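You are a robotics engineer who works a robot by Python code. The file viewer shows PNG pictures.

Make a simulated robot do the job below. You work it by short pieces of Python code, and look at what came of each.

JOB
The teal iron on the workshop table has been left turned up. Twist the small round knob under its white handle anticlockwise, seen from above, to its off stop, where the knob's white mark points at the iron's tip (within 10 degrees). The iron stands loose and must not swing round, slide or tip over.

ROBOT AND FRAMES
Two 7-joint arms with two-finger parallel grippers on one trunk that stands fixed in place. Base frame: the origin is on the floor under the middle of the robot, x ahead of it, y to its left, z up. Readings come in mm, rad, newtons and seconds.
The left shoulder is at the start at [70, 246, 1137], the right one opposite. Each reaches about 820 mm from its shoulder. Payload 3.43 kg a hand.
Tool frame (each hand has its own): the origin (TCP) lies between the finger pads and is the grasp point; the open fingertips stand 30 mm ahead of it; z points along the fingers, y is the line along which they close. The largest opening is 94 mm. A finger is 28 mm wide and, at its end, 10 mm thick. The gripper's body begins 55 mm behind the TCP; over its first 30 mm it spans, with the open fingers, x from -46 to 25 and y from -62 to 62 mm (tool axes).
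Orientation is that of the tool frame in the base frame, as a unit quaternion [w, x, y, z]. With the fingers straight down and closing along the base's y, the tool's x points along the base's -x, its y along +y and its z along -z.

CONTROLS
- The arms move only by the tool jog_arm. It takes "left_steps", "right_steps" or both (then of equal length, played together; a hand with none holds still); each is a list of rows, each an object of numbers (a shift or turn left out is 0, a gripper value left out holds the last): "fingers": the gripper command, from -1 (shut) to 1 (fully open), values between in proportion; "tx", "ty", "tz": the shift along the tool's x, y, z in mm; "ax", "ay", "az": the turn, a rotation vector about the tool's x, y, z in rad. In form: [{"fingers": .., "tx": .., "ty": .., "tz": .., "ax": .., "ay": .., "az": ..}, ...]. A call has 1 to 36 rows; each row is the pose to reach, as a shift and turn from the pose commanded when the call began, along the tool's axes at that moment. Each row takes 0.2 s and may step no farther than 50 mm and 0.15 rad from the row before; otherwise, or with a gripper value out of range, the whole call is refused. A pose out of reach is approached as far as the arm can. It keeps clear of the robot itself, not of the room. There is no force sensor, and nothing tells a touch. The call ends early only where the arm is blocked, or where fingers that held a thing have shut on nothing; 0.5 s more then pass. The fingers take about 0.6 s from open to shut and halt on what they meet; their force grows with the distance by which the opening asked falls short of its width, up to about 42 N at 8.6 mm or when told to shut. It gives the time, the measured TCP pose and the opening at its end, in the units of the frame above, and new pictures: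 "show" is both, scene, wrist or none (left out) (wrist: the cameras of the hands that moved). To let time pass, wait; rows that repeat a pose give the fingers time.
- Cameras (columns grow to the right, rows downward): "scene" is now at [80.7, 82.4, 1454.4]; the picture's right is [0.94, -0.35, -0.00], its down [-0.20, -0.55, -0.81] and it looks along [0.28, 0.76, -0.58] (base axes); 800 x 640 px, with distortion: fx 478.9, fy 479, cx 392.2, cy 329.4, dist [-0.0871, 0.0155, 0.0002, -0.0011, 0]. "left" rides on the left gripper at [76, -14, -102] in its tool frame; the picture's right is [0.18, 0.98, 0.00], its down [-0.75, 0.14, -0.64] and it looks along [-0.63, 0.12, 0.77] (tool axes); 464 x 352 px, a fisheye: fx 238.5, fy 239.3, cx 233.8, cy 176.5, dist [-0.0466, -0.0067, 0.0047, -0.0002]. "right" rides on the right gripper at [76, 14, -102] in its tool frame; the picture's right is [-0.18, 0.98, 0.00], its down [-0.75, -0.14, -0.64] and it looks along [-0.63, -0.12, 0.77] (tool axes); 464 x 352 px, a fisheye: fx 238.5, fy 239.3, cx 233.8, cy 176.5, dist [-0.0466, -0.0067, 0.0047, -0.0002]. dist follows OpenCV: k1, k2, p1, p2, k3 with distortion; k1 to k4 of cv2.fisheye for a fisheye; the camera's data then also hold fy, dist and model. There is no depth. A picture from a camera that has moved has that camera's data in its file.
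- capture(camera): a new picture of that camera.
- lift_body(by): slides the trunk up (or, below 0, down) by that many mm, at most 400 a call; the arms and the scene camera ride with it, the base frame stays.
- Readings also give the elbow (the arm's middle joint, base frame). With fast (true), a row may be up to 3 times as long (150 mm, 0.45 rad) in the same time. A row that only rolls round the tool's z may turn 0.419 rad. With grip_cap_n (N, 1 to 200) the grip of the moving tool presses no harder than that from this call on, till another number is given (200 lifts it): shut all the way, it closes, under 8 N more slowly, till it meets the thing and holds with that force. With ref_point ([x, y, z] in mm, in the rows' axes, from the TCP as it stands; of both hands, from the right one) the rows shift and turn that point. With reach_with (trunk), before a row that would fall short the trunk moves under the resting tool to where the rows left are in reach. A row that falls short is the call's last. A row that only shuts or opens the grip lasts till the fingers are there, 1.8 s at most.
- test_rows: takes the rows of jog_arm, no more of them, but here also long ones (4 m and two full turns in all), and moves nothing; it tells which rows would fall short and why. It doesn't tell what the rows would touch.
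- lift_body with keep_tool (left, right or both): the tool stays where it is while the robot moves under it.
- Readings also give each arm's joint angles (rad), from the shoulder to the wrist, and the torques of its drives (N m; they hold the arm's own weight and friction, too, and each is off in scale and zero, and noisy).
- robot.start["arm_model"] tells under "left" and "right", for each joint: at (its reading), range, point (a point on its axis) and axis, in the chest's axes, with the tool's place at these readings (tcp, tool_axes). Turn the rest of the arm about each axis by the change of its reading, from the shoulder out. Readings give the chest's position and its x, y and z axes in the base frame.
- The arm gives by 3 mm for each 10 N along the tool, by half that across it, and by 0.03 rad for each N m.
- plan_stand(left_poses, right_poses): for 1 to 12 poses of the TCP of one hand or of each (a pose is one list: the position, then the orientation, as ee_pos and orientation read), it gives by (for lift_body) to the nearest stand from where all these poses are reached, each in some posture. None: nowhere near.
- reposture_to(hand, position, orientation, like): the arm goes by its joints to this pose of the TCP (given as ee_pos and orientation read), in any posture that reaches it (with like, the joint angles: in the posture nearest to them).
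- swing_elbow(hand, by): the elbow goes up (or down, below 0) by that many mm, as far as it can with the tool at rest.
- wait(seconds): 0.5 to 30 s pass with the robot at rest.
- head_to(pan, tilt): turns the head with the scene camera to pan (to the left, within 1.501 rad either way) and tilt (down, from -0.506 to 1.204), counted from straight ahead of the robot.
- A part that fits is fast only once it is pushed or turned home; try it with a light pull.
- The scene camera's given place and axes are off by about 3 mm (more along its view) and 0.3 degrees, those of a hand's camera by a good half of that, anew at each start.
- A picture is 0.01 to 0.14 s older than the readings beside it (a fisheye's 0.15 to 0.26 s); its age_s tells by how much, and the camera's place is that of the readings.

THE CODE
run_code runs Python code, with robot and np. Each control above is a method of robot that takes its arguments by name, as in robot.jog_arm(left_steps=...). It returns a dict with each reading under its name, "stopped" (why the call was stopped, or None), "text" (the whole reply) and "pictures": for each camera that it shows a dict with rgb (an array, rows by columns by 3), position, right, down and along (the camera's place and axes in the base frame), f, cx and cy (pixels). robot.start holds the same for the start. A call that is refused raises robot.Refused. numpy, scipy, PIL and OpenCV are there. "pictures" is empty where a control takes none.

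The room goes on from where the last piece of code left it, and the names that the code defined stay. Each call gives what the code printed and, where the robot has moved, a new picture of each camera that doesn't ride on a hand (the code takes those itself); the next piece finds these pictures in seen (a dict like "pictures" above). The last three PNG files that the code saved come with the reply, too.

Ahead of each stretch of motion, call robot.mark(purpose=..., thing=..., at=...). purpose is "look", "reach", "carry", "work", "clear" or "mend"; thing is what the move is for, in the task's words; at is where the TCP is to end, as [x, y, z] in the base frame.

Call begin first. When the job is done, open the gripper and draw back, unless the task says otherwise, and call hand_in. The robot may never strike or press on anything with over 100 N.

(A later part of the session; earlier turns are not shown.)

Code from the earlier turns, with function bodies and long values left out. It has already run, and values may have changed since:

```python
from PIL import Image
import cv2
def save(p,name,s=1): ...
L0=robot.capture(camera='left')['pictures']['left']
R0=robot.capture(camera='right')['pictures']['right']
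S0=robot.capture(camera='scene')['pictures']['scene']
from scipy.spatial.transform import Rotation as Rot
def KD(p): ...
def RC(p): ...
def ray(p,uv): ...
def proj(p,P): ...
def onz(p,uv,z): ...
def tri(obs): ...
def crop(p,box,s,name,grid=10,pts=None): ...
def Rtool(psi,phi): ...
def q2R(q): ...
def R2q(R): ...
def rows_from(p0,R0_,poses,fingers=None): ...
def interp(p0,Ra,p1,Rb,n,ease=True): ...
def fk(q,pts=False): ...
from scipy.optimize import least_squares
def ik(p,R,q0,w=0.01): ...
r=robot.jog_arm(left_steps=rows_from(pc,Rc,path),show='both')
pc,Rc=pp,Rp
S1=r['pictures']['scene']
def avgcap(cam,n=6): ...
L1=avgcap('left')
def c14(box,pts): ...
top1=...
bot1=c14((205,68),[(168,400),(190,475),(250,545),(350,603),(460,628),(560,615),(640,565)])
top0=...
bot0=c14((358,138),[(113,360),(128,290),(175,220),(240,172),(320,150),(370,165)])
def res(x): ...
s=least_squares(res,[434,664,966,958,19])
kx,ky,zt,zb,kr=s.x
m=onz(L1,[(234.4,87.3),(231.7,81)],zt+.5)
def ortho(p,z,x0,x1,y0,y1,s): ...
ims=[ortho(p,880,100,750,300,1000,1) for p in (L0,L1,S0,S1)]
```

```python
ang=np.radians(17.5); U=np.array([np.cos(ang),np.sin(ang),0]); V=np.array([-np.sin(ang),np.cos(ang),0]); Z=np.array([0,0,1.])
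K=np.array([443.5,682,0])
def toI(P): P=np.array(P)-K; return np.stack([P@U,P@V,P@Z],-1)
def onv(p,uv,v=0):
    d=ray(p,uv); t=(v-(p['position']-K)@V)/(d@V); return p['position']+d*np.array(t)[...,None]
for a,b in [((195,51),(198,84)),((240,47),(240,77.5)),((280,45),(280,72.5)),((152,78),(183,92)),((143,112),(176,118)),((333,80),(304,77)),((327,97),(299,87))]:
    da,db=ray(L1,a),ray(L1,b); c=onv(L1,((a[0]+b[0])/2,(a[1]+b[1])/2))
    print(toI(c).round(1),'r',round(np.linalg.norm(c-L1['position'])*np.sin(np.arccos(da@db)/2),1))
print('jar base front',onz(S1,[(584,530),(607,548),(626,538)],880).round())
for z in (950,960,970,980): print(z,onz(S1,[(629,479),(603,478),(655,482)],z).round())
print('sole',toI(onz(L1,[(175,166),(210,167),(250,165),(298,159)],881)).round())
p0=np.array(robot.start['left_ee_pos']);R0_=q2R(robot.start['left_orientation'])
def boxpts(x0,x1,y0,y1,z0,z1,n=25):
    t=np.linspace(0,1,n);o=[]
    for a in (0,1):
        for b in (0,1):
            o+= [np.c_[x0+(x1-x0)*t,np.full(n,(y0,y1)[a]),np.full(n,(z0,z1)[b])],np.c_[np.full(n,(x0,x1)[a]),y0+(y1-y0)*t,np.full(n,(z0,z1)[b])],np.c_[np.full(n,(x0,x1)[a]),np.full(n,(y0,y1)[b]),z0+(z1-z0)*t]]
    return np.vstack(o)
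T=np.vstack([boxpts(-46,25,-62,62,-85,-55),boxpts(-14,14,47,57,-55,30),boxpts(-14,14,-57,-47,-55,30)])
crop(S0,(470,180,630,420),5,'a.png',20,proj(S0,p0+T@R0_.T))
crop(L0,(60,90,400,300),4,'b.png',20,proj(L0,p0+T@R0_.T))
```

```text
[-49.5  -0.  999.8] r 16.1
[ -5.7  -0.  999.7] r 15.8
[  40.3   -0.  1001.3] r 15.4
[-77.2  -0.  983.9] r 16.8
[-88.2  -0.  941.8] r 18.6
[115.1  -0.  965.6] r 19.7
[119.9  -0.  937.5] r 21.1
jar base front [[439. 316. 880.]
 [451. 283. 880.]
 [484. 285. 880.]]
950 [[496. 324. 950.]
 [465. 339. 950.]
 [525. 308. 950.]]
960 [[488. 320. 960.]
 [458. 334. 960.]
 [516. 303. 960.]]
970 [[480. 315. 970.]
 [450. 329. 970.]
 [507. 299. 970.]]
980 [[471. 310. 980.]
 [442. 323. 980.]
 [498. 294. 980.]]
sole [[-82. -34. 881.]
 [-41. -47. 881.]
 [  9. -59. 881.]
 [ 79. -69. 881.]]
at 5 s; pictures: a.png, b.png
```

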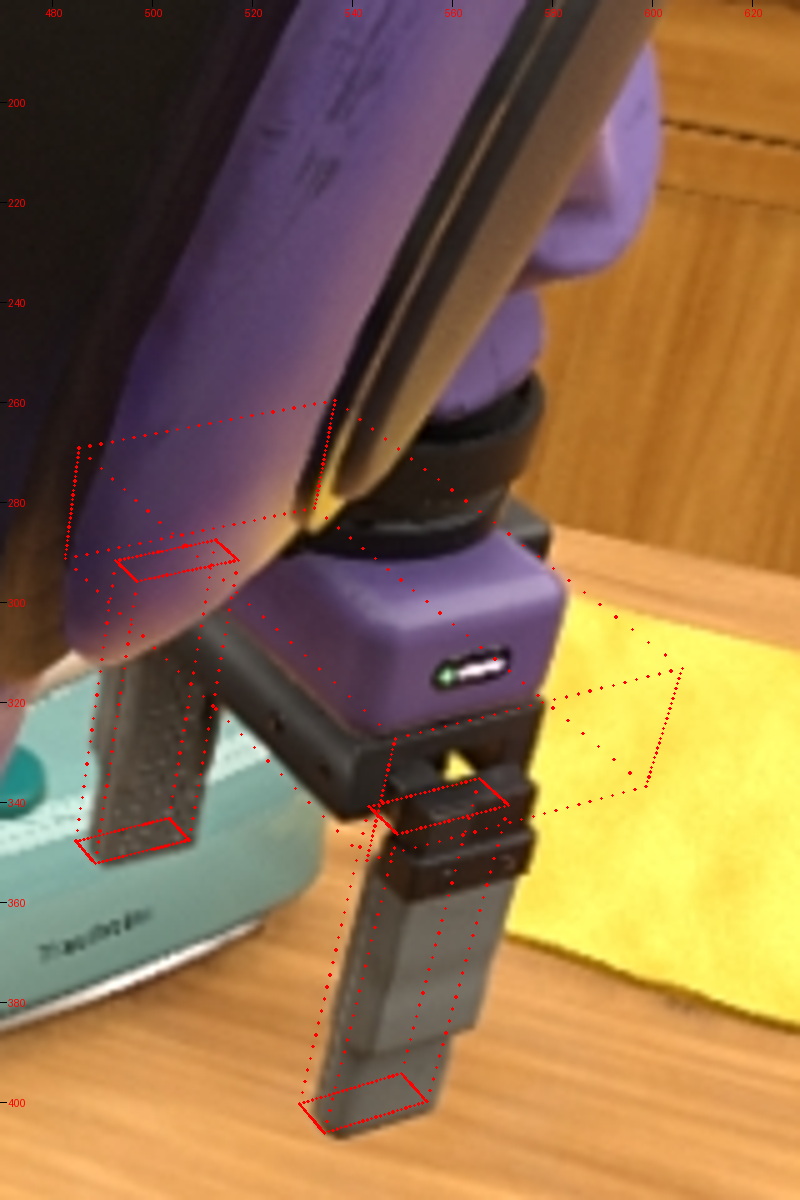

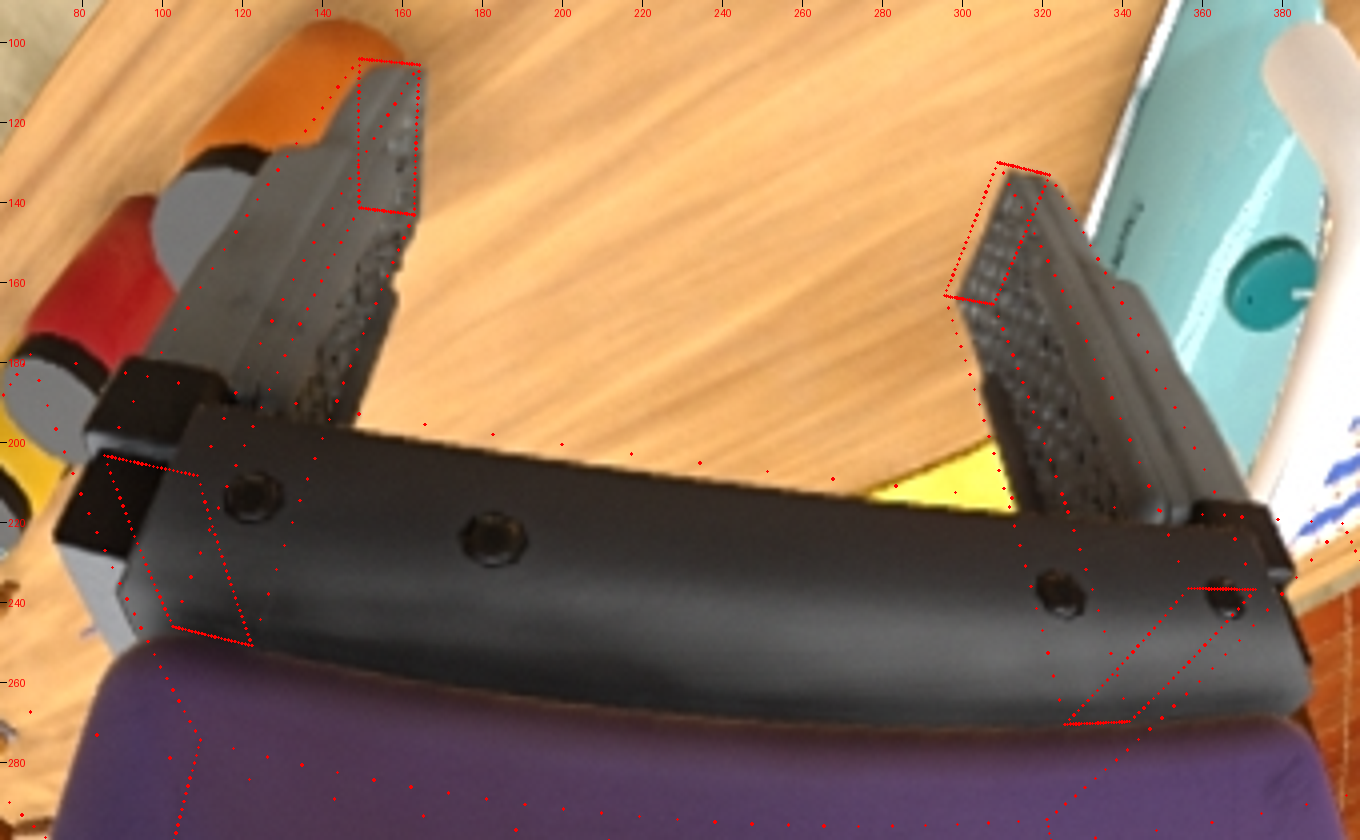

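```python
def hdir(psi): return np.array([np.cos(np.radians(psi)),np.sin(np.radians(psi)),0])
Rn=Rtool(84,13); pn=K-hdir(84)*78+Z*978
path=interp(pc,Rc,pn,Rn,8)
rows=rows_from(pc,Rc,path,list(np.linspace(1,0.3,9)[1:]))
print(pn,robot.test_rows(left_steps=rows)['text'])
q=np.array(r['left_joint angles'])
dmin=1e9
for p,R in path:
    q,e=ik(p,R,q); w=fk(q,1)[2][5]; d=np.hypot(np.hypot(w[0]-474,w[1]-312)-32,max(0,w[2]-976)); dmin=min(dmin,d); print(q.round(2),w.round(),round(d))
assert dmin>100
robot.mark(purpose='reach',thing='knob of the iron',at=pn.round().tolist())
r=robot.jog_arm(left_steps=rows); print(r['text']); pc,Rc=pn,Rn; r2=r
L2=avgcap('left'); save(L2,'l.png',2)
c=proj(L2,K+Z*948).round().astype(int); box2=(c[0]-40,c[1]-32,c[0]+40,c[1]+32); print(box2)
crop(L2,box2,14,'b.png',5)
```

```text
[435.34677987 604.42729216 978.        ] every row is in reach
[ 2.54 -0.13 -0.5   2.13 -1.46 -0.75 -0.28] [ 396.  384. 1102.] 146
[ 2.49 -0.13 -0.51  2.11 -1.49 -0.76 -0.23] [ 398.  388. 1092.] 138
[ 2.44 -0.12 -0.52  2.08 -1.51 -0.78 -0.18] [ 402.  394. 1079.] 129
[ 2.38 -0.12 -0.53  2.05 -1.53 -0.81 -0.12] [ 405.  400. 1065.] 120
[ 2.32 -0.11 -0.55  2.02 -1.54 -0.83 -0.07] [ 408.  406. 1051.] 112
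[ 2.27 -0.1  -0.56  1.98 -1.54 -0.86 -0.03] [ 412.  412. 1038.] 106
[ 2.22 -0.09 -0.57  1.95 -1.54 -0.88 -0.  ] [ 414.  417. 1028.] 103
[ 2.19 -0.08 -0.57  1.93 -1.53 -0.89  0.02] [ 416.  420. 1021.] 101
time_s: 6.7
left_ee_pos: [434.5, 605.0, 978.8]
left_orientation: [-0.417, 0.581, 0.525, 0.462]
left_gripper_width: 61.0
left_joint angles: [2.187, -0.096, -0.583, 1.937, -1.532, -0.873, 0.019]
left_joint torques: [12.8, -2.57, -4.77, -2.78, -0.16, -0.94, -0.09]
left_elbow: [319.0, 236.6, 1285.3]
right_ee_pos: [424.9, 18.5, 1200.0]
right_orientation: [0.0, 0.0, 1.0, 0.0]
right_gripper_width: 94.2
right_joint angles: [2.553, 0.15, 1.126, 1.442, 1.951, 1.883, -2.698]
right_joint torques: [12.42, 3.11, 5.58, -7.1, -0.04, 0.11, -0.02]
right_elbow: [243.0, -263.4, 1370.8]
left joints allow a turn about the tool's z of: [2.967, -2.967]
trunk travel left (down, up): [-717.0, 123.0]
chest position: [-0.5, 0.7, 1137.9]
chest axes: [[1.0, 0.0, -0.0002], [0.0, 1.0, -0.0002], [0.0002, 0.0002, 1.0]]
head pan, tilt: [1.215, 0.625]
(np.int64(191), np.int64(86), np.int64(271), np.int64(150))
at 7 s; pictures: scene, l.png, b.png
```

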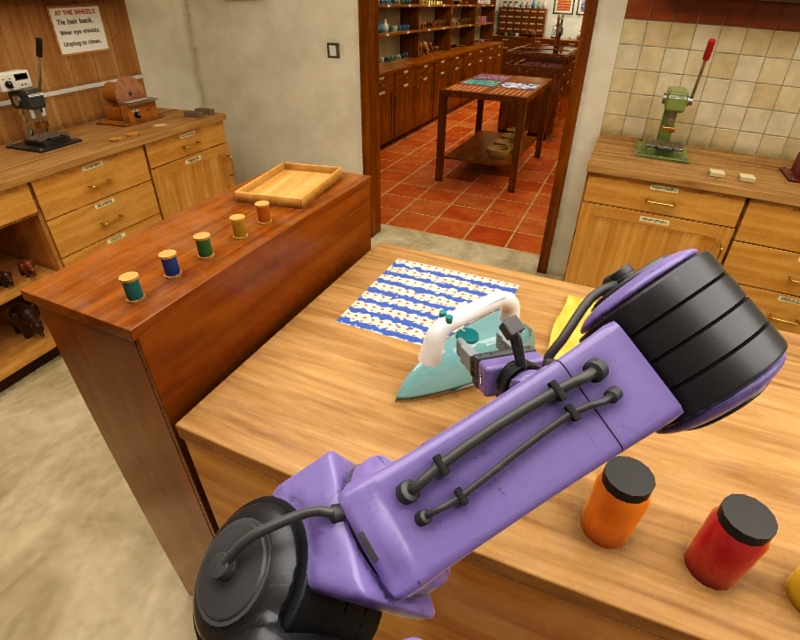

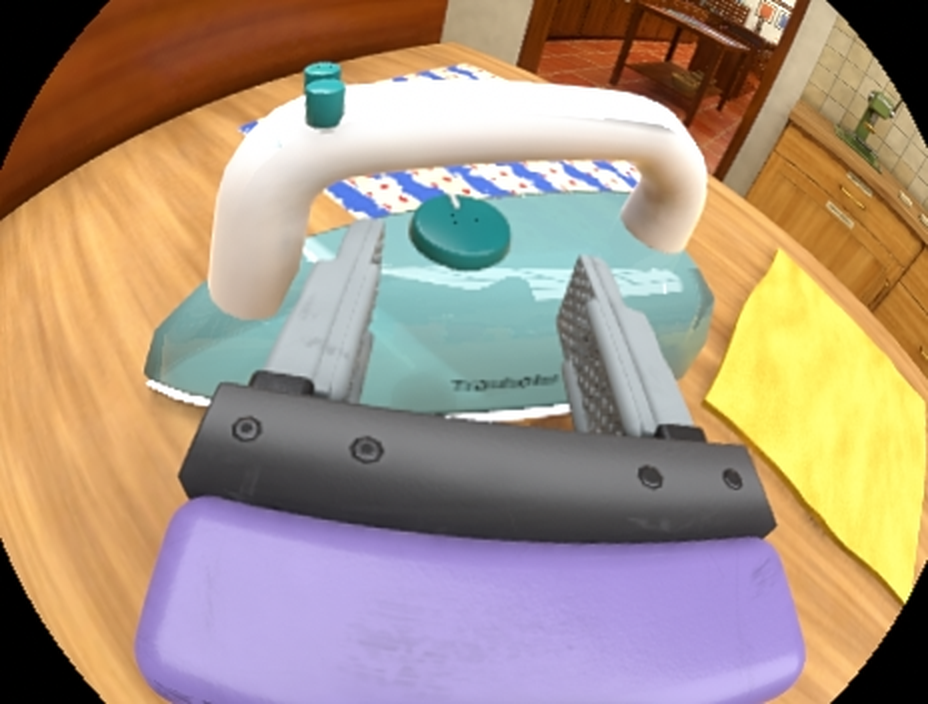

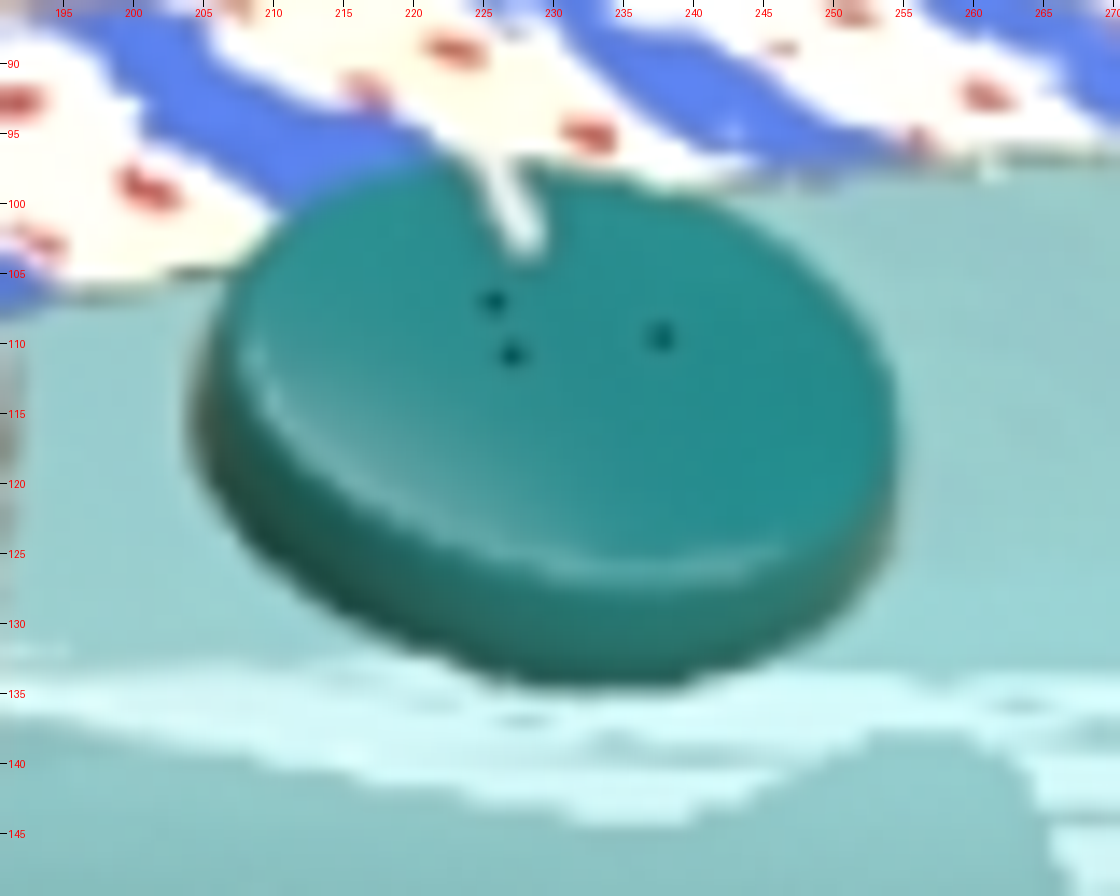

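```python
S2=avgcap('scene')
crop(S2,(385,280,545,410),7,'a.png')
crop(L2,(60,20,370,220),4,'b.png')
top2=c14(box2,[(240,270),(285,215),(360,172),(430,155),(560,165),(700,200),(800,260),(870,340),(898,430),(870,505),(800,555),(700,585),(600,583),(480,555),(370,505),(280,430),(238,350)])
bot2=c14(box2,[(188,420),(210,500),(280,580),(380,642),(500,684),(600,693),(700,685),(790,650),(860,595)])
print('mark inner',tri([(L1,(234.6,88)),(L0,(382.7,163)),(L2,(228.3,103.8))]))
print('mark inner12',tri([(L1,(234.6,88)),(L2,(228.3,103.8))]))
obsK=[(L0,top0,bot0),(L1,top1,bot1),(L2,top2,bot2)]
def fitK(obs):
    def res(x):
        cx,cy,zt,zb,r=x; o=[]
        for p,t,b in obs:
            for uv,z in ((t,zt),(b,zb)):
                P=onz(p,uv,z); o.append((np.hypot(P[:,0]-cx,P[:,1]-cy)-r)*200/np.linalg.norm(p['position']-[cx,cy,z]))
        return np.concatenate(o)
    s=least_squares(res,[444,684,950,941,20]); print(s.x.round(1),np.abs(s.fun).max().round(2),s.fun.std().round(2)); return s.x
fitK(obsK[1:]);fitK(obsK[::2]);kx,ky,zt,zb,kr=fitK(obsK)
```

```text
mark inner (array([438.5, 682.3, 961. ]), [array([-0.9, -0.3]), array([0.3, 1. ]), array([-0.2,  1.8])])
mark inner12 (array([437.1, 672.8, 969.7]), [array([-0.3,  0. ]), array([ 0.4, -0. ])])
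[439.  666.8 967.7 959.6  18.6] 1.39 0.5
[440.3 676.8 959.7 951.1  20. ] 2.19 1.1
[439.8 672.4 962.9 954.4  19.4] 2.23 1.05
at 7 s; pictures: a.png, b.png
```

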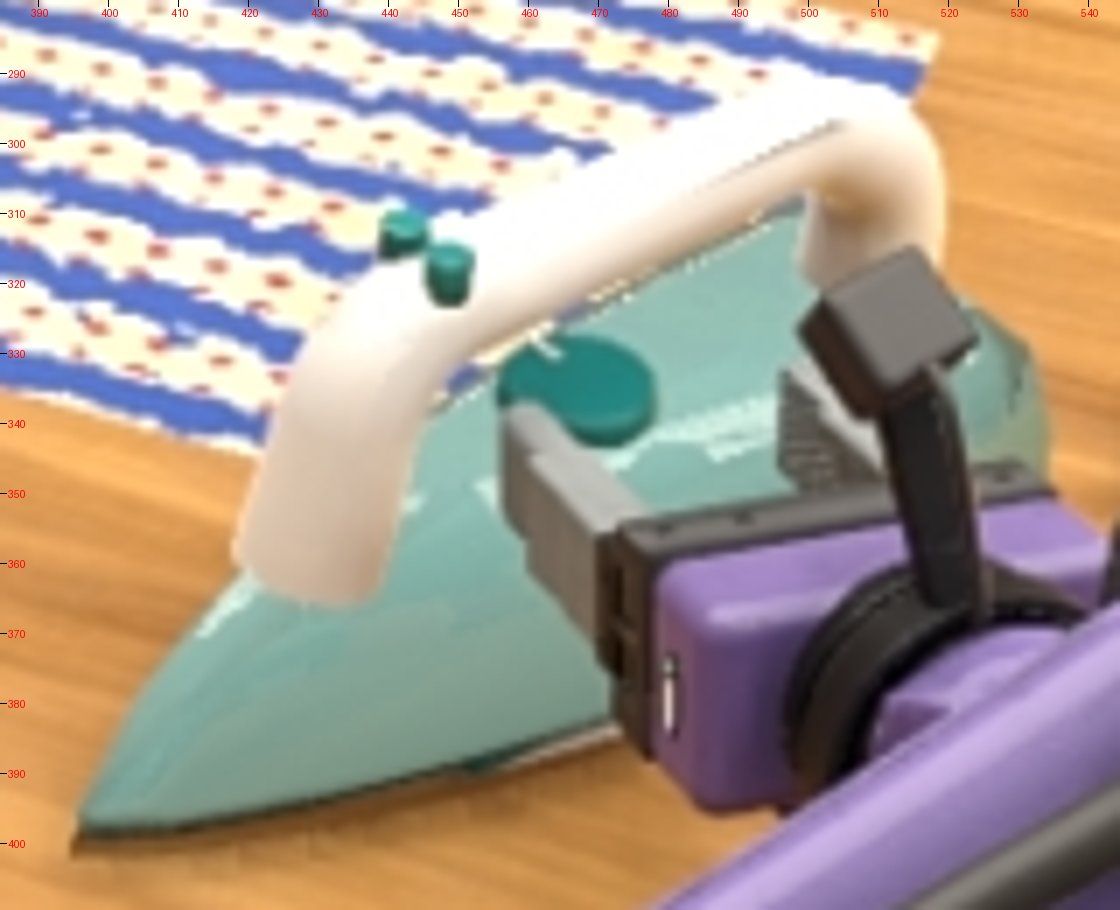

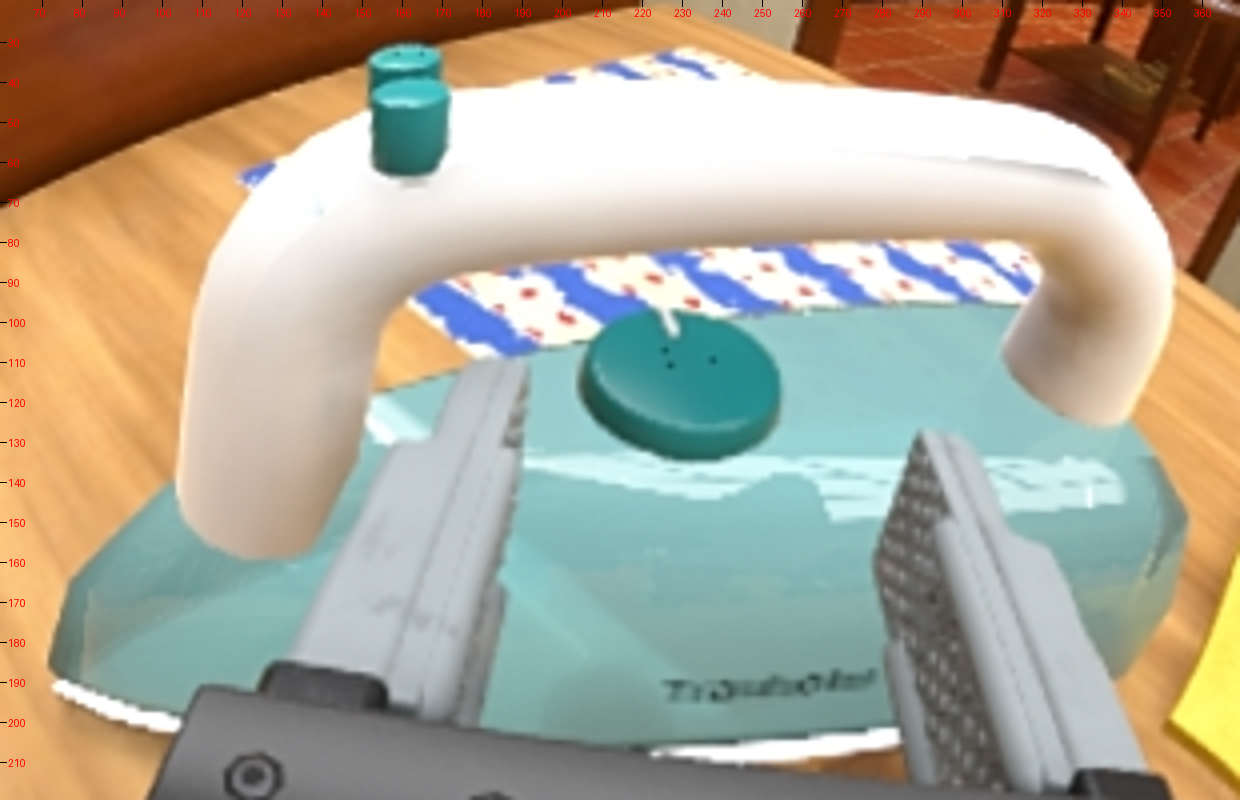

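```python
for nm,p,rr in (('L0',L0,robot.start),('L2',L2,r2)):
    Rt=q2R(rr['left_orientation']); print(nm,rr['left_orientation'],(Rt.T@(p['position']-rr['left_ee_pos'])).round(2),(Rt.T@RC(p)).round(4).tolist())
print((q2R([-0.352, 0.637, 0.553, 0.405]).T@(L1['position']-[418.3, 552.7, 1029.3])).round(2))
for p in (S0,S1,S2): print(p['position'],p['along'])
views=dict(L0=L0,L1=L1,L2=L2,S0=S0,S1=S1,S2=S2,R0=R0)
def gray(p): return cv2.cvtColor(p['rgb'],cv2.COLOR_RGB2GRAY)
def patch(p,P,sig=0):
    uv=proj(p,P.reshape(-1,3)).reshape(*P.shape[:2],2).astype(np.float32)
    h,w=p['rgb'].shape[:2]
    if uv.min()<1 or uv[...,0].max()>w-2 or uv[...,1].max()>h-2: return None
    if ((P[0,0]-p['position'])@p['along'])/np.linalg.norm(P[0,0]-p['position'])<0.45: return None
    im=cv2.remap(p['rgb'].astype(np.float32),uv[...,0],uv[...,1],cv2.INTER_CUBIC)
    if (im.sum(2)<12).mean()>0.02: return None
    return cv2.GaussianBlur(im,(0,0),1.2)
def match(A,B,uv,plane,hw=7,sr=5):
    n,d0=plane
    g=np.arange(-(hw+sr)*2,(hw+sr)*2+1)/2; X,Y=np.meshgrid(g,g)
    def lift(u):
        d=ray(A,u); t=(d0-A['position']@n)/(d@n); return A['position']+d*t[:,None],t
    P,t=lift(np.c_[X.ravel()+uv[0]+1e-6,Y.ravel()+uv[1]])
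    if t.min()<0: return None
    P=P.reshape(*X.shape,3); m=sr*2
    b=patch(B,P)
    if b is None: return None
    a=patch(A,P[m:-m,m:-m])
    if a is None: return None
    c=cv2.matchTemplate(b,a,cv2.TM_CCOEFF_NORMED); j,i=np.unravel_index(c.argmax(),c.shape)
    if min(i,j)<1 or max(i,j)>2*m-1: return None
    gx=np.array([c[j,i+1]-c[j,i-1],c[j+1,i]-c[j-1,i]])/2
    H=np.array([[c[j,i+1]+c[j,i-1]-2*c[j,i],(c[j+1,i+1]+c[j-1,i-1]-c[j+1,i-1]-c[j-1,i+1])/4],[0,c[j+1,i]+c[j-1,i]-2*c[j,i]]]);H[1,0]=H[0,1]
    ev=np.linalg.eigvalsh(-H)
    if ev[0]<0.004: return None
    o=(np.array([i,j])-m-np.linalg.solve(H,gx))/2
    Pb,_=lift(np.array([uv+o+1e-6]))
    return c[j,i],proj(B,Pb[0]),o,Pb[0]
import time
def allmatches(a,b,far=True):
    A,B=views[a],views[b]; out=[]
    f=cv2.goodFeaturesToTrack(gray(A),400,0.01,6).reshape(-1,2)
    for uv in f:
        m=match(A,B,uv,(Z,882))
        if m and m[0]>0.9: out.append((a,b,uv,m[1],'t',m[0],m[2],m[3])); continue
        if not far: continue
        d=ray(A,uv)
        if d[2]<-0.75: continue
        best=None
        pl=[(Z,0)]+[(d,d@A['position']+D) for D in ((1200,1500,1900,2500,3500,6000) if b[0]=='L' else (1400,1550,1700,1900,2100,2400,2800,3300,4000))]
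        for p_ in pl:
            m=match(A,B,uv,p_)
            if m and m[0]>0.92 and (best is None or m[0]>best[0]): best=m
        if best: out.append((a,b,uv,best[1],'f',best[0],best[2],best[3]))
    return out
t0=time.time();M={}
for a,b in (('L1','L2'),('L0','L1'),('L0','L2')):
    M[a,b]=allmatches(a,b); print(a,b,sum(m[4]=='t' for m in M[a,b]),sum(m[4]=='f' for m in M[a,b]),time.time()-t0)
```

```text
L0 [0.0, 0.0, 1.0, 0.0] [  75.9  -14.9 -103.6] [[0.1834, -0.7537, -0.6311], [0.9831, 0.1405, 0.118], [-0.0003, -0.6421, 0.7666]]
L2 [-0.417, 0.581, 0.525, 0.462] [  76.07  -13.81 -102.76] [[0.1837, -0.7549, -0.6296], [0.983, 0.1395, 0.1194], [-0.0023, -0.6408, 0.7676]]
[  76.53  -13.94 -104.  ]
[  80.7   82.4 1454.4] [ 0.283   0.7604 -0.5846]
[  80.9   82.5 1454.9] [ 0.2832  0.7602 -0.5847]
[  80.8   82.5 1454.9] [ 0.2833  0.7602 -0.5847]
L1 L2 21 15 10.572245359420776
L0 L1 33 8 19.90055251121521
L0 L2 2 11 30.834673643112183
at 7 s; pictures: none, as the robot has not moved
```

```python
def proj(p,P):
    K_,D=KD(p); X=(np.array(P,float).reshape(-1,3)-p['position'])@RC(p)
    if p['model']=='fisheye':
        r=np.hypot(X[:,0],X[:,1])+1e-12; t=np.arctan2(r,X[:,2]); t2=t*t; td=t*(1+t2*(D[0]+t2*(D[1]+t2*(D[2]+t2*D[3]))))
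        o=np.stack([K_[0,0]*td*X[:,0]/r+K_[0,2],K_[1,1]*td*X[:,1]/r+K_[1,2]],1)
    else:
        x=X[:,0]/X[:,2];y=X[:,1]/X[:,2];r2_=x*x+y*y;k=1+r2_*(D[0]+r2_*(D[1]+r2_*D[4]))
        o=np.stack([K_[0,0]*(x*k+2*D[2]*x*y+D[3]*(r2_+2*x*x))+K_[0,2],K_[1,1]*(y*k+D[2]*(r2_+2*y*y)+2*D[3]*x*y)+K_[1,2]],1)
    return o[0] if np.ndim(P)==1 else o
t0=time.time()
for a,b in (('L1','S2'),('L2','S2'),('L0','S2')):
    M[a,b]=allmatches(a,b); print(a,b,sum(m[4]=='t' for m in M[a,b]),sum(m[4]=='f' for m in M[a,b]),time.time()-t0)
tiles=[]
for (a,b),ms in M.items():
    im=views[a]['rgb'].copy()
    for m in ms:
        u=tuple(int(x) for x in m[2]); cv2.circle(im,u,2,(0,160,0) if m[4]=='t' else (0,255,255),-1)
    cv2.putText(im,a+b,(200,330),0,0.6,(255,255,255)); tiles.append(im)
Image.fromarray(np.vstack([np.hstack(tiles[:3]),np.hstack(tiles[3:])])).save('a.png')
```

```text
L1 S2 73 20 11.635320663452148
L2 S2 11 33 27.47976565361023
code12:8: RuntimeWarning: overflow encountered in cast
  uv=proj(p,P.reshape(-1,3)).reshape(*P.shape[:2],2).astype(np.float32)
L0 S2 69 29 40.90744948387146
at 7 s; pictures: a.png
```

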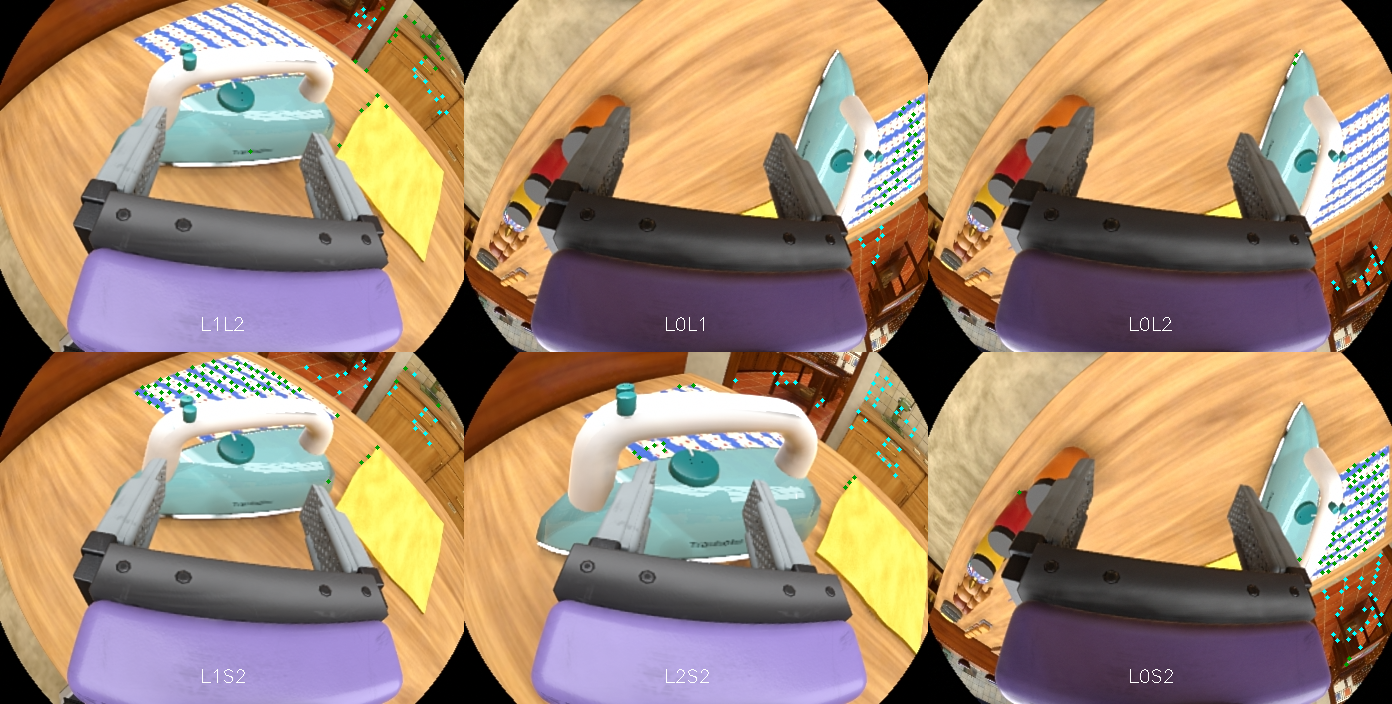

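```python
def cs(box,s,pts): return np.array([(box[0]+x/s-.5,box[1]+y/s-.5) for x,y in pts])
bS=(385,280);bL=(60,20)
man={'mark':dict(L0=(382.7,163),L1=(234.6,88),L2=(228.3,103.8),S2=cs(bS,7,[(560,356)])[0]),
 'btnN':dict(L0=(407,157.7),L1=(189.3,56),L2=cs(bL,4,[(410,94)])[0],S2=cs(bS,7,[(450,258)])[0]),
 'btnF':dict(L0=(415.7,157.7),L1=(186.2,46),L2=cs(bL,4,[(404,57)])[0],S2=cs(bS,7,[(402,224)])[0]),
 'tip':dict(L0=(373.3,49.5),L2=cs(bL,4,[(50,686)])[0],S2=cs(bS,7,[(74,836)])[0]),
 'logoF':dict(L0=(344.3,140.7),L1=(233,151),L2=cs(bL,4,[(667,688)])[0])}
topS=cs(bS,7,[(499,375),(525,345),(580,335),(625,346),(655,385),(645,418),(605,432)])
botS=cs(bS,7,[(585,444),(610,446),(640,436)])
def adj(p,mount,own,intr):
    q=dict(p);R=RC(p); u,_,vt=np.linalg.svd(R);R=u@vt
    d=mount+own
    q['position']=p['position']+R@d[:3];R=R@Rot.from_rotvec(d[3:]/1000).as_matrix()
    q['right'],q['down'],q['along']=R.T
    q['f']=p['f']*(1+intr[0]/1000);q['fy']=p['fy']*(1+intr[0]/1000+intr[3]/1000);q['cx']=p['cx']+intr[1];q['cy']=p['cy']+intr[2]
    return q
def oncloth(P):
    poly=np.array([(262,903),(470,690),(715,903),(500,1130)],np.float32)
    return cv2.pointPolygonTest(poly,(float(P[0]),float(P[1])),True)>-8
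def BA(names,M,man,KO,sown=(0.4,1.0),sint=(2,0.6,0.6,1),verbose=True,extra=None):
    nv=len(names)
    sig=np.r_[[1.7,1.7,2.5,3,3,3],[3,3,5,5,5,5],sint,sint,np.concatenate([[sown[0]]*3+[sown[1]]*3 if n[0]=='L' else [.2]*6 for n in names])]
    n0=len(sig)
    def cams(x): return {n:adj(views[n],x[0:6] if n[0]=='L' else x[6:12],x[20+6*i:26+6*i],x[12:16] if n[0]=='L' else x[16:20]) for i,n in enumerate(names)}
    G=[]
    for (a,b),ms in M.items():
        if a not in names or b not in names or not ms: continue
        G.append((a,b,np.array([m[2] for m in ms],float),np.array([m[3] for m in ms]),np.array([m[4]=='t' and oncloth(m[7]) for m in ms])))
    def tri2(C,o):
        A=np.zeros((3,3));b=np.zeros(3)
        for n,uv in o.items():
            if n not in C: continue
            p=C[n];d=ray(p,uv);w=(p['f']/np.linalg.norm(p['position']-[430,670,960]))**2;Mx=w*(np.eye(3)-np.outer(d,d));A+=Mx;b+=Mx@p['position']
        return np.linalg.solve(A,b)
    def rob(r,c=1.5): return np.sign(r)*c*np.sqrt(np.log1p((r/c)**2))
    def parts(x):
        C=cams(x);ztab=x[n0];cx,cy,zt,zb,r=x[n0+1:n0+6];o={}
        for a,b,ua,ub,t in G:
            if t.any():
                P=onz(C[a],ua[t],ztab); e1=proj(C[b],P)-ub[t]; e2=proj(C[a],onz(C[b],ub[t],ztab))-ua[t]
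                k=np.linalg.norm(e2,axis=1)/np.sqrt((e1**2+e2**2).sum(1)+1e-12)
                o[a+b+'t']=(e1*k[:,None]).ravel()/0.2
            if (~t).any():
                da,db=ray(C[a],ua[~t]),ray(C[b],ub[~t]);bl=C[b]['position']-C[a]['position']
                na,nb=np.cross(bl,da),np.cross(bl,db)
                o[a+b+'f']=(na*db).sum(1)/np.sqrt((na**2).sum(1)/C[b]['f']**2+(nb**2).sum(1)/C[a]['f']**2)/0.25
        for k,ob in man.items():
            X=tri2(C,ob); o[k]=np.concatenate([proj(C[n],X)-uv for n,uv in ob.items() if n in C])/0.45
        for n,(t,b) in KO.items():
            if n not in C: continue
            e=[]
            for uv,z in ((t,zt),(b,zb)):
                if len(uv)==0: continue
                P=onz(C[n],uv,z); e.append((np.hypot(P[:,0]-cx,P[:,1]-cy)-r)*0.8*C[n]['f']/np.linalg.norm(C[n]['position']-[cx,cy,z]))
            o['K'+n]=np.concatenate(e)/0.6
        if extra: o.update(extra(C))
        return o
    def res(x): return np.r_[x[:n0]/sig,rob(np.concatenate(list(parts(x).values())))]
    s=least_squares(res,np.r_[np.zeros(n0),890,440,672,962,954,19.5],x_scale=1.0,max_nfev=40,diff_step=None)
    x=s.x;sd=np.sqrt(np.diag(np.linalg.inv(s.jac.T@s.jac)));C=cams(x)
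    if verbose:
        print('mountL',x[:6].round(1),sd[:6].round(1),'mountS',x[6:12].round(1),'intr',x[12:20].round(2));print(x[20:n0].reshape(-1,6).round(1))
        print({k:round(float(np.median(np.abs(v))),2) for k,v in parts(x).items()})
        for k,ob in man.items(): print(k,tri2(C,ob).round(1))
    print('cost',round(s.cost,1),'table,knob',x[n0:].round(1),'+-',sd[n0:].round(1))
    return x,C,x[n0:]
KO=dict(L0=(top0,bot0),L1=(top1,bot1),L2=(top2,bot2),S2=(topS,botS))
t0=time.time()
x,C,kn=BA(['L0','L1','L2','S2'],M,man,KO);print(time.time()-t0)
```

```text
mountL [-1.3  0.7 -0.3 -1.1  1.6  0.2] [0.7 0.3 1.6 1.6 1.9 2.2] mountS [ 0.2 -0.1  0.7  3.2 -1.7 -3.2] intr [-0.48 -0.03 -0.38  0.2  -0.39  0.09  0.09  0.03]
[[-0.   0.   0.   0.8 -0.3  1.9]
 [-0.1 -0.1 -0.1  1.6  0.2 -4.3]
 [ 0.   0.1  0.  -2.5  0.3  2.5]
 [ 0.  -0.   0.   0.  -0.  -0. ]]
{'L1L2f': 0.43, 'L0L1t': 0.19, 'L0L1f': 0.49, 'L0L2f': 1.05, 'L1S2t': 0.16, 'L1S2f': 0.27, 'L2S2t': 0.41, 'L2S2f': 0.62, 'L0S2t': 0.15, 'L0S2f': 0.39, 'mark': 0.39, 'btnN': 0.38, 'btnF': 0.42, 'tip': 0.23, 'logoF': 0.17, 'KL0': 0.17, 'KL1': 0.32, 'KL2': 0.58, 'KS2': 0.38}
mark [437.3 678.4 963.6]
btnN [ 388.1  650.8 1024.1]
btnF [ 384.1  666.5 1024.2]
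tip [290.1 633.6 887.9]
logoF [440.5 625.2 917.7]
cost 135.9 table,knob [879.3 439.5 672.3 961.3 953.   19.5] +- [1.8 1.1 1.5 1.6 1.7 0.2]
18.967103481292725
at 7 s; pictures: none, as the robot has not moved
```

```python
x,C,kn=BA(['L0','L1','L2','S2'],M,man,KO,sown=(0.6,4))
raw=dict(views); views.update(C)
M['L1','L2']=allmatches('L1','L2'); views.update(raw)
print(sum(m[4]=='t' and oncloth(m[7]) for m in M['L1','L2']))
x,C,kn=BA(['L0','L1','L2','S2'],M,man,KO,sown=(0.6,4))
```

```text
mountL [-1.2  0.6  0.3 -1.4  0.6  1. ] [0.8 0.5 1.8 2.2 2.2 2.4] mountS [ 0.  -0.1  0.4  3.1 -1.5 -1.8] intr [ 0.   -0.19 -0.14 -0.22 -0.11  0.08  0.08 -0.08]
[[-0.   0.1  0.1  1.5  0.2  2.7]
 [-0.1 -0.1 -0.2  0.3  0.6 -4.2]
 [ 0.   0.2  0.1 -4.4  0.2  3.1]
 [ 0.  -0.   0.   0.  -0.  -0. ]]
{'L1L2f': 0.34, 'L0L1t': 0.18, 'L0L1f': 0.5, 'L0L2f': 0.75, 'L1S2t': 0.16, 'L1S2f': 0.21, 'L2S2t': 0.36, 'L2S2f': 0.54, 'L0S2t': 0.13, 'L0S2f': 0.31, 'mark': 0.4, 'btnN': 0.24, 'btnF': 0.39, 'tip': 0.27, 'logoF': 0.2, 'KL0': 0.2, 'KL1': 0.35, 'KL2': 0.57, 'KS2': 0.42}
mark [437.6 678.7 962.9]
btnN [ 388.5  651.1 1023.5]
btnF [ 384.5  667.  1023.6]
tip [290.2 634.3 887.1]
logoF [440.8 625.6 916.9]
cost 115.4 table,knob [878.2 439.8 672.6 960.6 952.3  19.4] +- [2.1 1.3 1.8 1.9 2.  0.2]
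0
mountL [-1.2  0.6  0.3 -1.4  0.6  0.9] [0.8 0.5 1.8 2.2 2.2 2.4] mountS [-0.  -0.1  0.3  3.  -1.5 -1.8] intr [ 0.08 -0.19 -0.15 -0.17 -0.13  0.08  0.09 -0.09]
[[-0.   0.1  0.1  1.5  0.3  2.8]
 [-0.1 -0.2 -0.1  0.3  0.6 -4.2]
 [ 0.   0.2  0.1 -4.4  0.2  3.1]
 [-0.  -0.   0.   0.  -0.  -0. ]]
{'L1L2f': 0.35, 'L0L1t': 0.18, 'L0L1f': 0.5, 'L0L2f': 0.75, 'L1S2t': 0.16, 'L1S2f': 0.23, 'L2S2t': 0.33, 'L2S2f': 0.52, 'L0S2t': 0.13, 'L0S2f': 0.31, 'mark': 0.34, 'btnN': 0.21, 'btnF': 0.41, 'tip': 0.24, 'logoF': 0.16, 'KL0': 0.21, 'KL1': 0.32, 'KL2': 0.55, 'KS2': 0.42}
mark [437.6 678.9 962.8]
btnN [ 388.5  651.2 1023.5]
btnF [ 384.4  667.  1023.6]
tip [290.1 634.3 887.1]
logoF [440.8 625.8 916.7]
cost 117.6 table,knob [878.1 439.8 672.7 960.5 952.2  19.5] +- [2.1 1.3 1.8 1.9 2.  0.2]
at 7 s; pictures: none, as the robot has not moved
```

```python
ztab,kx,ky,zt,zb,kr=kn
K=np.array([kx,ky,0]); ang=np.arctan2(ky-634.3,kx-290.1); print('axis',np.degrees(ang))
U=np.array([np.cos(ang),np.sin(ang),0]); V=np.array([-np.sin(ang),np.cos(ang),0])
def tube(p,pairs):
    for a,b in pairs:
        da,db=ray(p,a),ray(p,b); c=onv(p,((a[0]+b[0])/2,(a[1]+b[1])/2))
        print(toI(c).round(1),'r',round(np.linalg.norm(c-p['position'])*np.sin(np.arccos(da@db)/2),1))
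print('L1');tube(C['L1'],[((195,51),(198,84)),((240,47),(240,77.5)),((280,45),(280,72.5))])
print('L2');tube(C['L2'],[cs(bL,4,x_) for x_ in [[(470,93),(490,270)],[(640,83),(640,255)],[(850,85),(835,242)],[(1010,103),(970,240)],[(240,205),(400,300)],[(195,330),(378,360)],[(178,480),(358,460)],[(1170,300),(1040,275)],[(1140,410),(1003,350)]]])
print('S2');tube(C['S2'],[cs(bS,7,x_) for x_ in [[(575,170),(615,268)]]])
for n,uv in (('L2',c14(box2,[(526,243),(492,170)])),('L1',[(234.4,87.3),(231.7,81)]),('S2',cs(bS,7,[(556,353),(535,337)]))):
    m=onz(C[n],uv,zt+1); print(n,np.degrees(np.arctan2(m[:,1]-ky,m[:,0]-kx)).round(1),np.hypot(m[:,1]-ky,m[:,0]-kx).round(1))
print('far edge on z=952',toI(onz(C['L2'],cs(bL,4,[(372,395),(450,377),(570,345),(760,314),(900,304),(1020,302)]),952)).round())
print('far edge L1',toI(onz(C['L1'],cs((100,30),5,[(412,345),(500,315),(580,293),(760,254),(900,237),(1020,232)]),952)).round())
def side(p,s=4):
    us=np.arange(-170,160,1/s);zs=np.arange(1040,870,-1/s);A,B=np.meshgrid(us,zs)
    uv=proj(p,K+A.reshape(-1,1)*U+B.reshape(-1,1)*Z).reshape(*A.shape,2).astype(np.float32)
    im=cv2.remap(p['rgb'],uv[...,0],uv[...,1],cv2.INTER_CUBIC)
    for z in (952,1000): im[int((1040-z)*s),::4]=(255,0,0)
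    im[::4,170*s]=(255,0,0)
    return im
Image.fromarray(np.vstack([side(C['L2']),side(C['S2'])])).save('a.png')
```

```text
axis 14.398471266611729
L1
[ -46.1   -0.  1003.3] r 15.6
[  -5.    -0.  1005.3] r 15.1
[  37.     0.  1008.9] r 14.5
L2
[ -42.8   -0.  1003.5] r 15.0
[ -16.3    0.  1004.8] r 15.0
[  21.     0.  1007.5] r 15.0
[  53.9   -0.  1009.3] r 15.0
[-69.1  -0.  992.9] r 16.3
[-76.4  -0.  974.7] r 17.0
[-83.7  -0.  945.4] r 18.4
[101.    0.  983.1] r 16.2
[106.3  -0.  953. ] r 19.5
S2
[-7.0000e-01 -0.0000e+00  1.0088e+03] r 12.8
L2 [103.4 103.4] [ 9.3 16.7]
L1 [102.7 103.1] [ 8.6 19. ]
S2 [95.2 98.4] [10.9 19.1]
far edge on z=952 [[-61.  10. 952.]
 [-45.  13. 952.]
 [-18.  20. 952.]
 [ 29.  28. 952.]
 [ 70.  32. 952.]
 [113.  35. 952.]]
far edge L1 [[-57.  11. 952.]
 [-36.  16. 952.]
 [-17.  20. 952.]
 [ 30.  27. 952.]
 [ 71.  31. 952.]
 [111.  32. 952.]]
at 7 s; pictures: a.png
```

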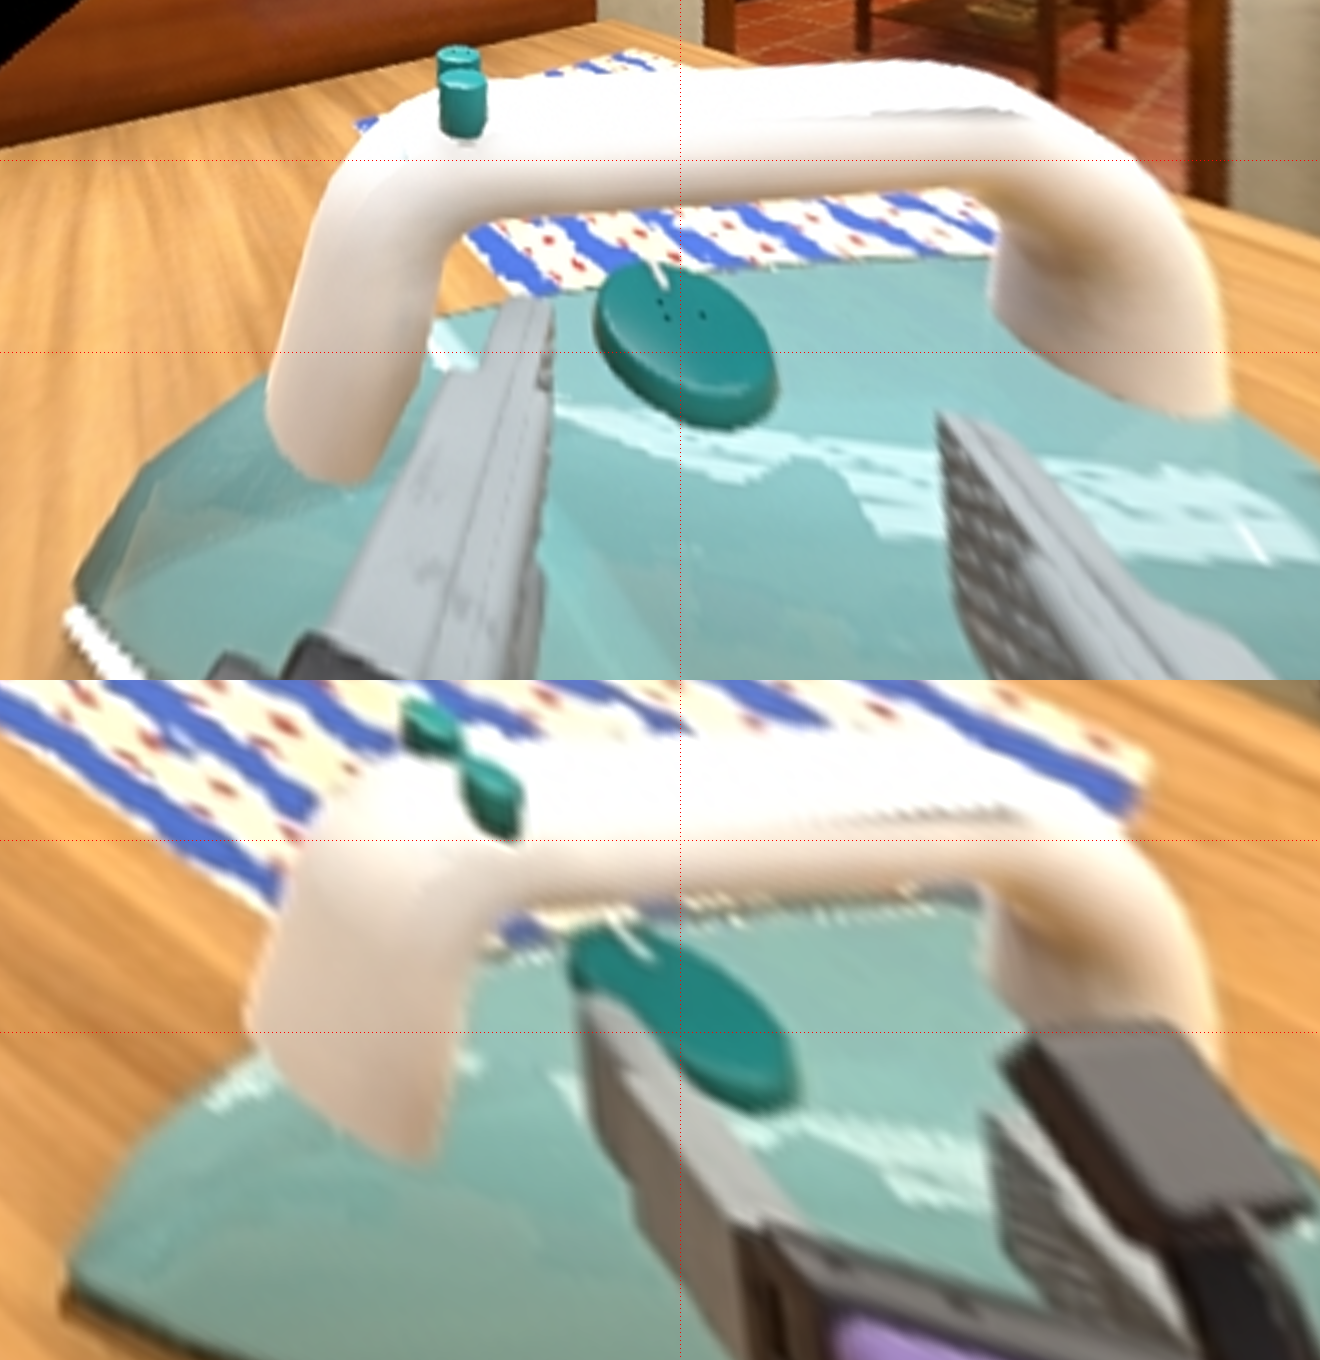

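```python
w=r2['left_gripper_width']/2
T=np.vstack([boxpts(-14,14,w,w+10,3,30,12),boxpts(-14,14,-w-10,-w,3,30,12)])
Pw=np.array(r2['left_ee_pos'])+T@q2R(r2['left_orientation']).T
crop(C['L2'],(140,95,335,205),7,'a.png',10,proj(C['L2'],Pw))
crop(C['S2'],(450,320,520,375),16,'b.png',10,proj(C['S2'],Pw))
Hc=np.array([(-83.7,945,18.4),(-76.4,974.7,17),(-69,992.9,16.3),(-58,1001,15.5),(-42.8,1003.5,15),(54,1009.3,15),(75,1007,15.3),(90,998,16),(101,983,17),(106,953,19.5)])
tt=np.linspace(0,len(Hc)-1,300);Hd=np.stack([np.interp(tt,range(len(Hc)),Hc[:,i]) for i in range(3)],1)
def gpose(psi,phi,over=7,zlow=954.5,Kc=None):
    R=Rtool(psi,phi); Kc=K if Kc is None else Kc
    return Kc+hdir(psi)*over+Z*zlow-R@np.array([-14,0,30]),R
def clear(p,R,op):
    w=op/2
    T=np.vstack([boxpts(-14,14,s*w,s*(w+10),3,30) for s in (1,-1)]+[boxpts(-16,16,s*w,s*(w+15),-55,3) for s in (1,-1)]+[boxpts(-25,25,-50,50,-105,-55)])
    P=toI(p+T@R.T)
    d=np.sqrt((P[:,None,0]-Hd[:,0])**2+P[:,None,1]**2+(P[:,None,2]-Hd[:,1])**2)-Hd[:,2]
    return round(float(d.min()),1)
for phi in (4,6,9,12):
    print(phi,[(th,clear(*gpose(104.4+th,phi),52)) for th in (-40,-30,-20,-15,0,15,25,30,35,45)])
```

```text
4 [(-40, -4.2), (-30, 0.3), (-20, 1.7), (-15, 2.8), (0, 5.8), (15, 6.4), (25, 7.1), (30, 6.7), (35, 6.6), (45, 1.8)]
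6 [(-40, -5.4), (-30, -0.9), (-20, 0.8), (-15, 1.7), (0, 5.4), (15, 6.4), (25, 6.1), (30, 5.8), (35, 5.5), (45, 0.9)]
9 [(-40, -7.2), (-30, -2.9), (-20, -0.7), (-15, 0.2), (0, 4.7), (15, 5.6), (25, 4.5), (30, 3.9), (35, 3.3), (45, -0.5)]
12 [(-40, -8.9), (-30, -4.9), (-20, -2.3), (-15, -1.2), (0, 3.8), (15, 4.2), (25, 2.7), (30, 1.8), (35, 0.9), (45, -2.7)]
at 7 s; pictures: a.png, b.png
```

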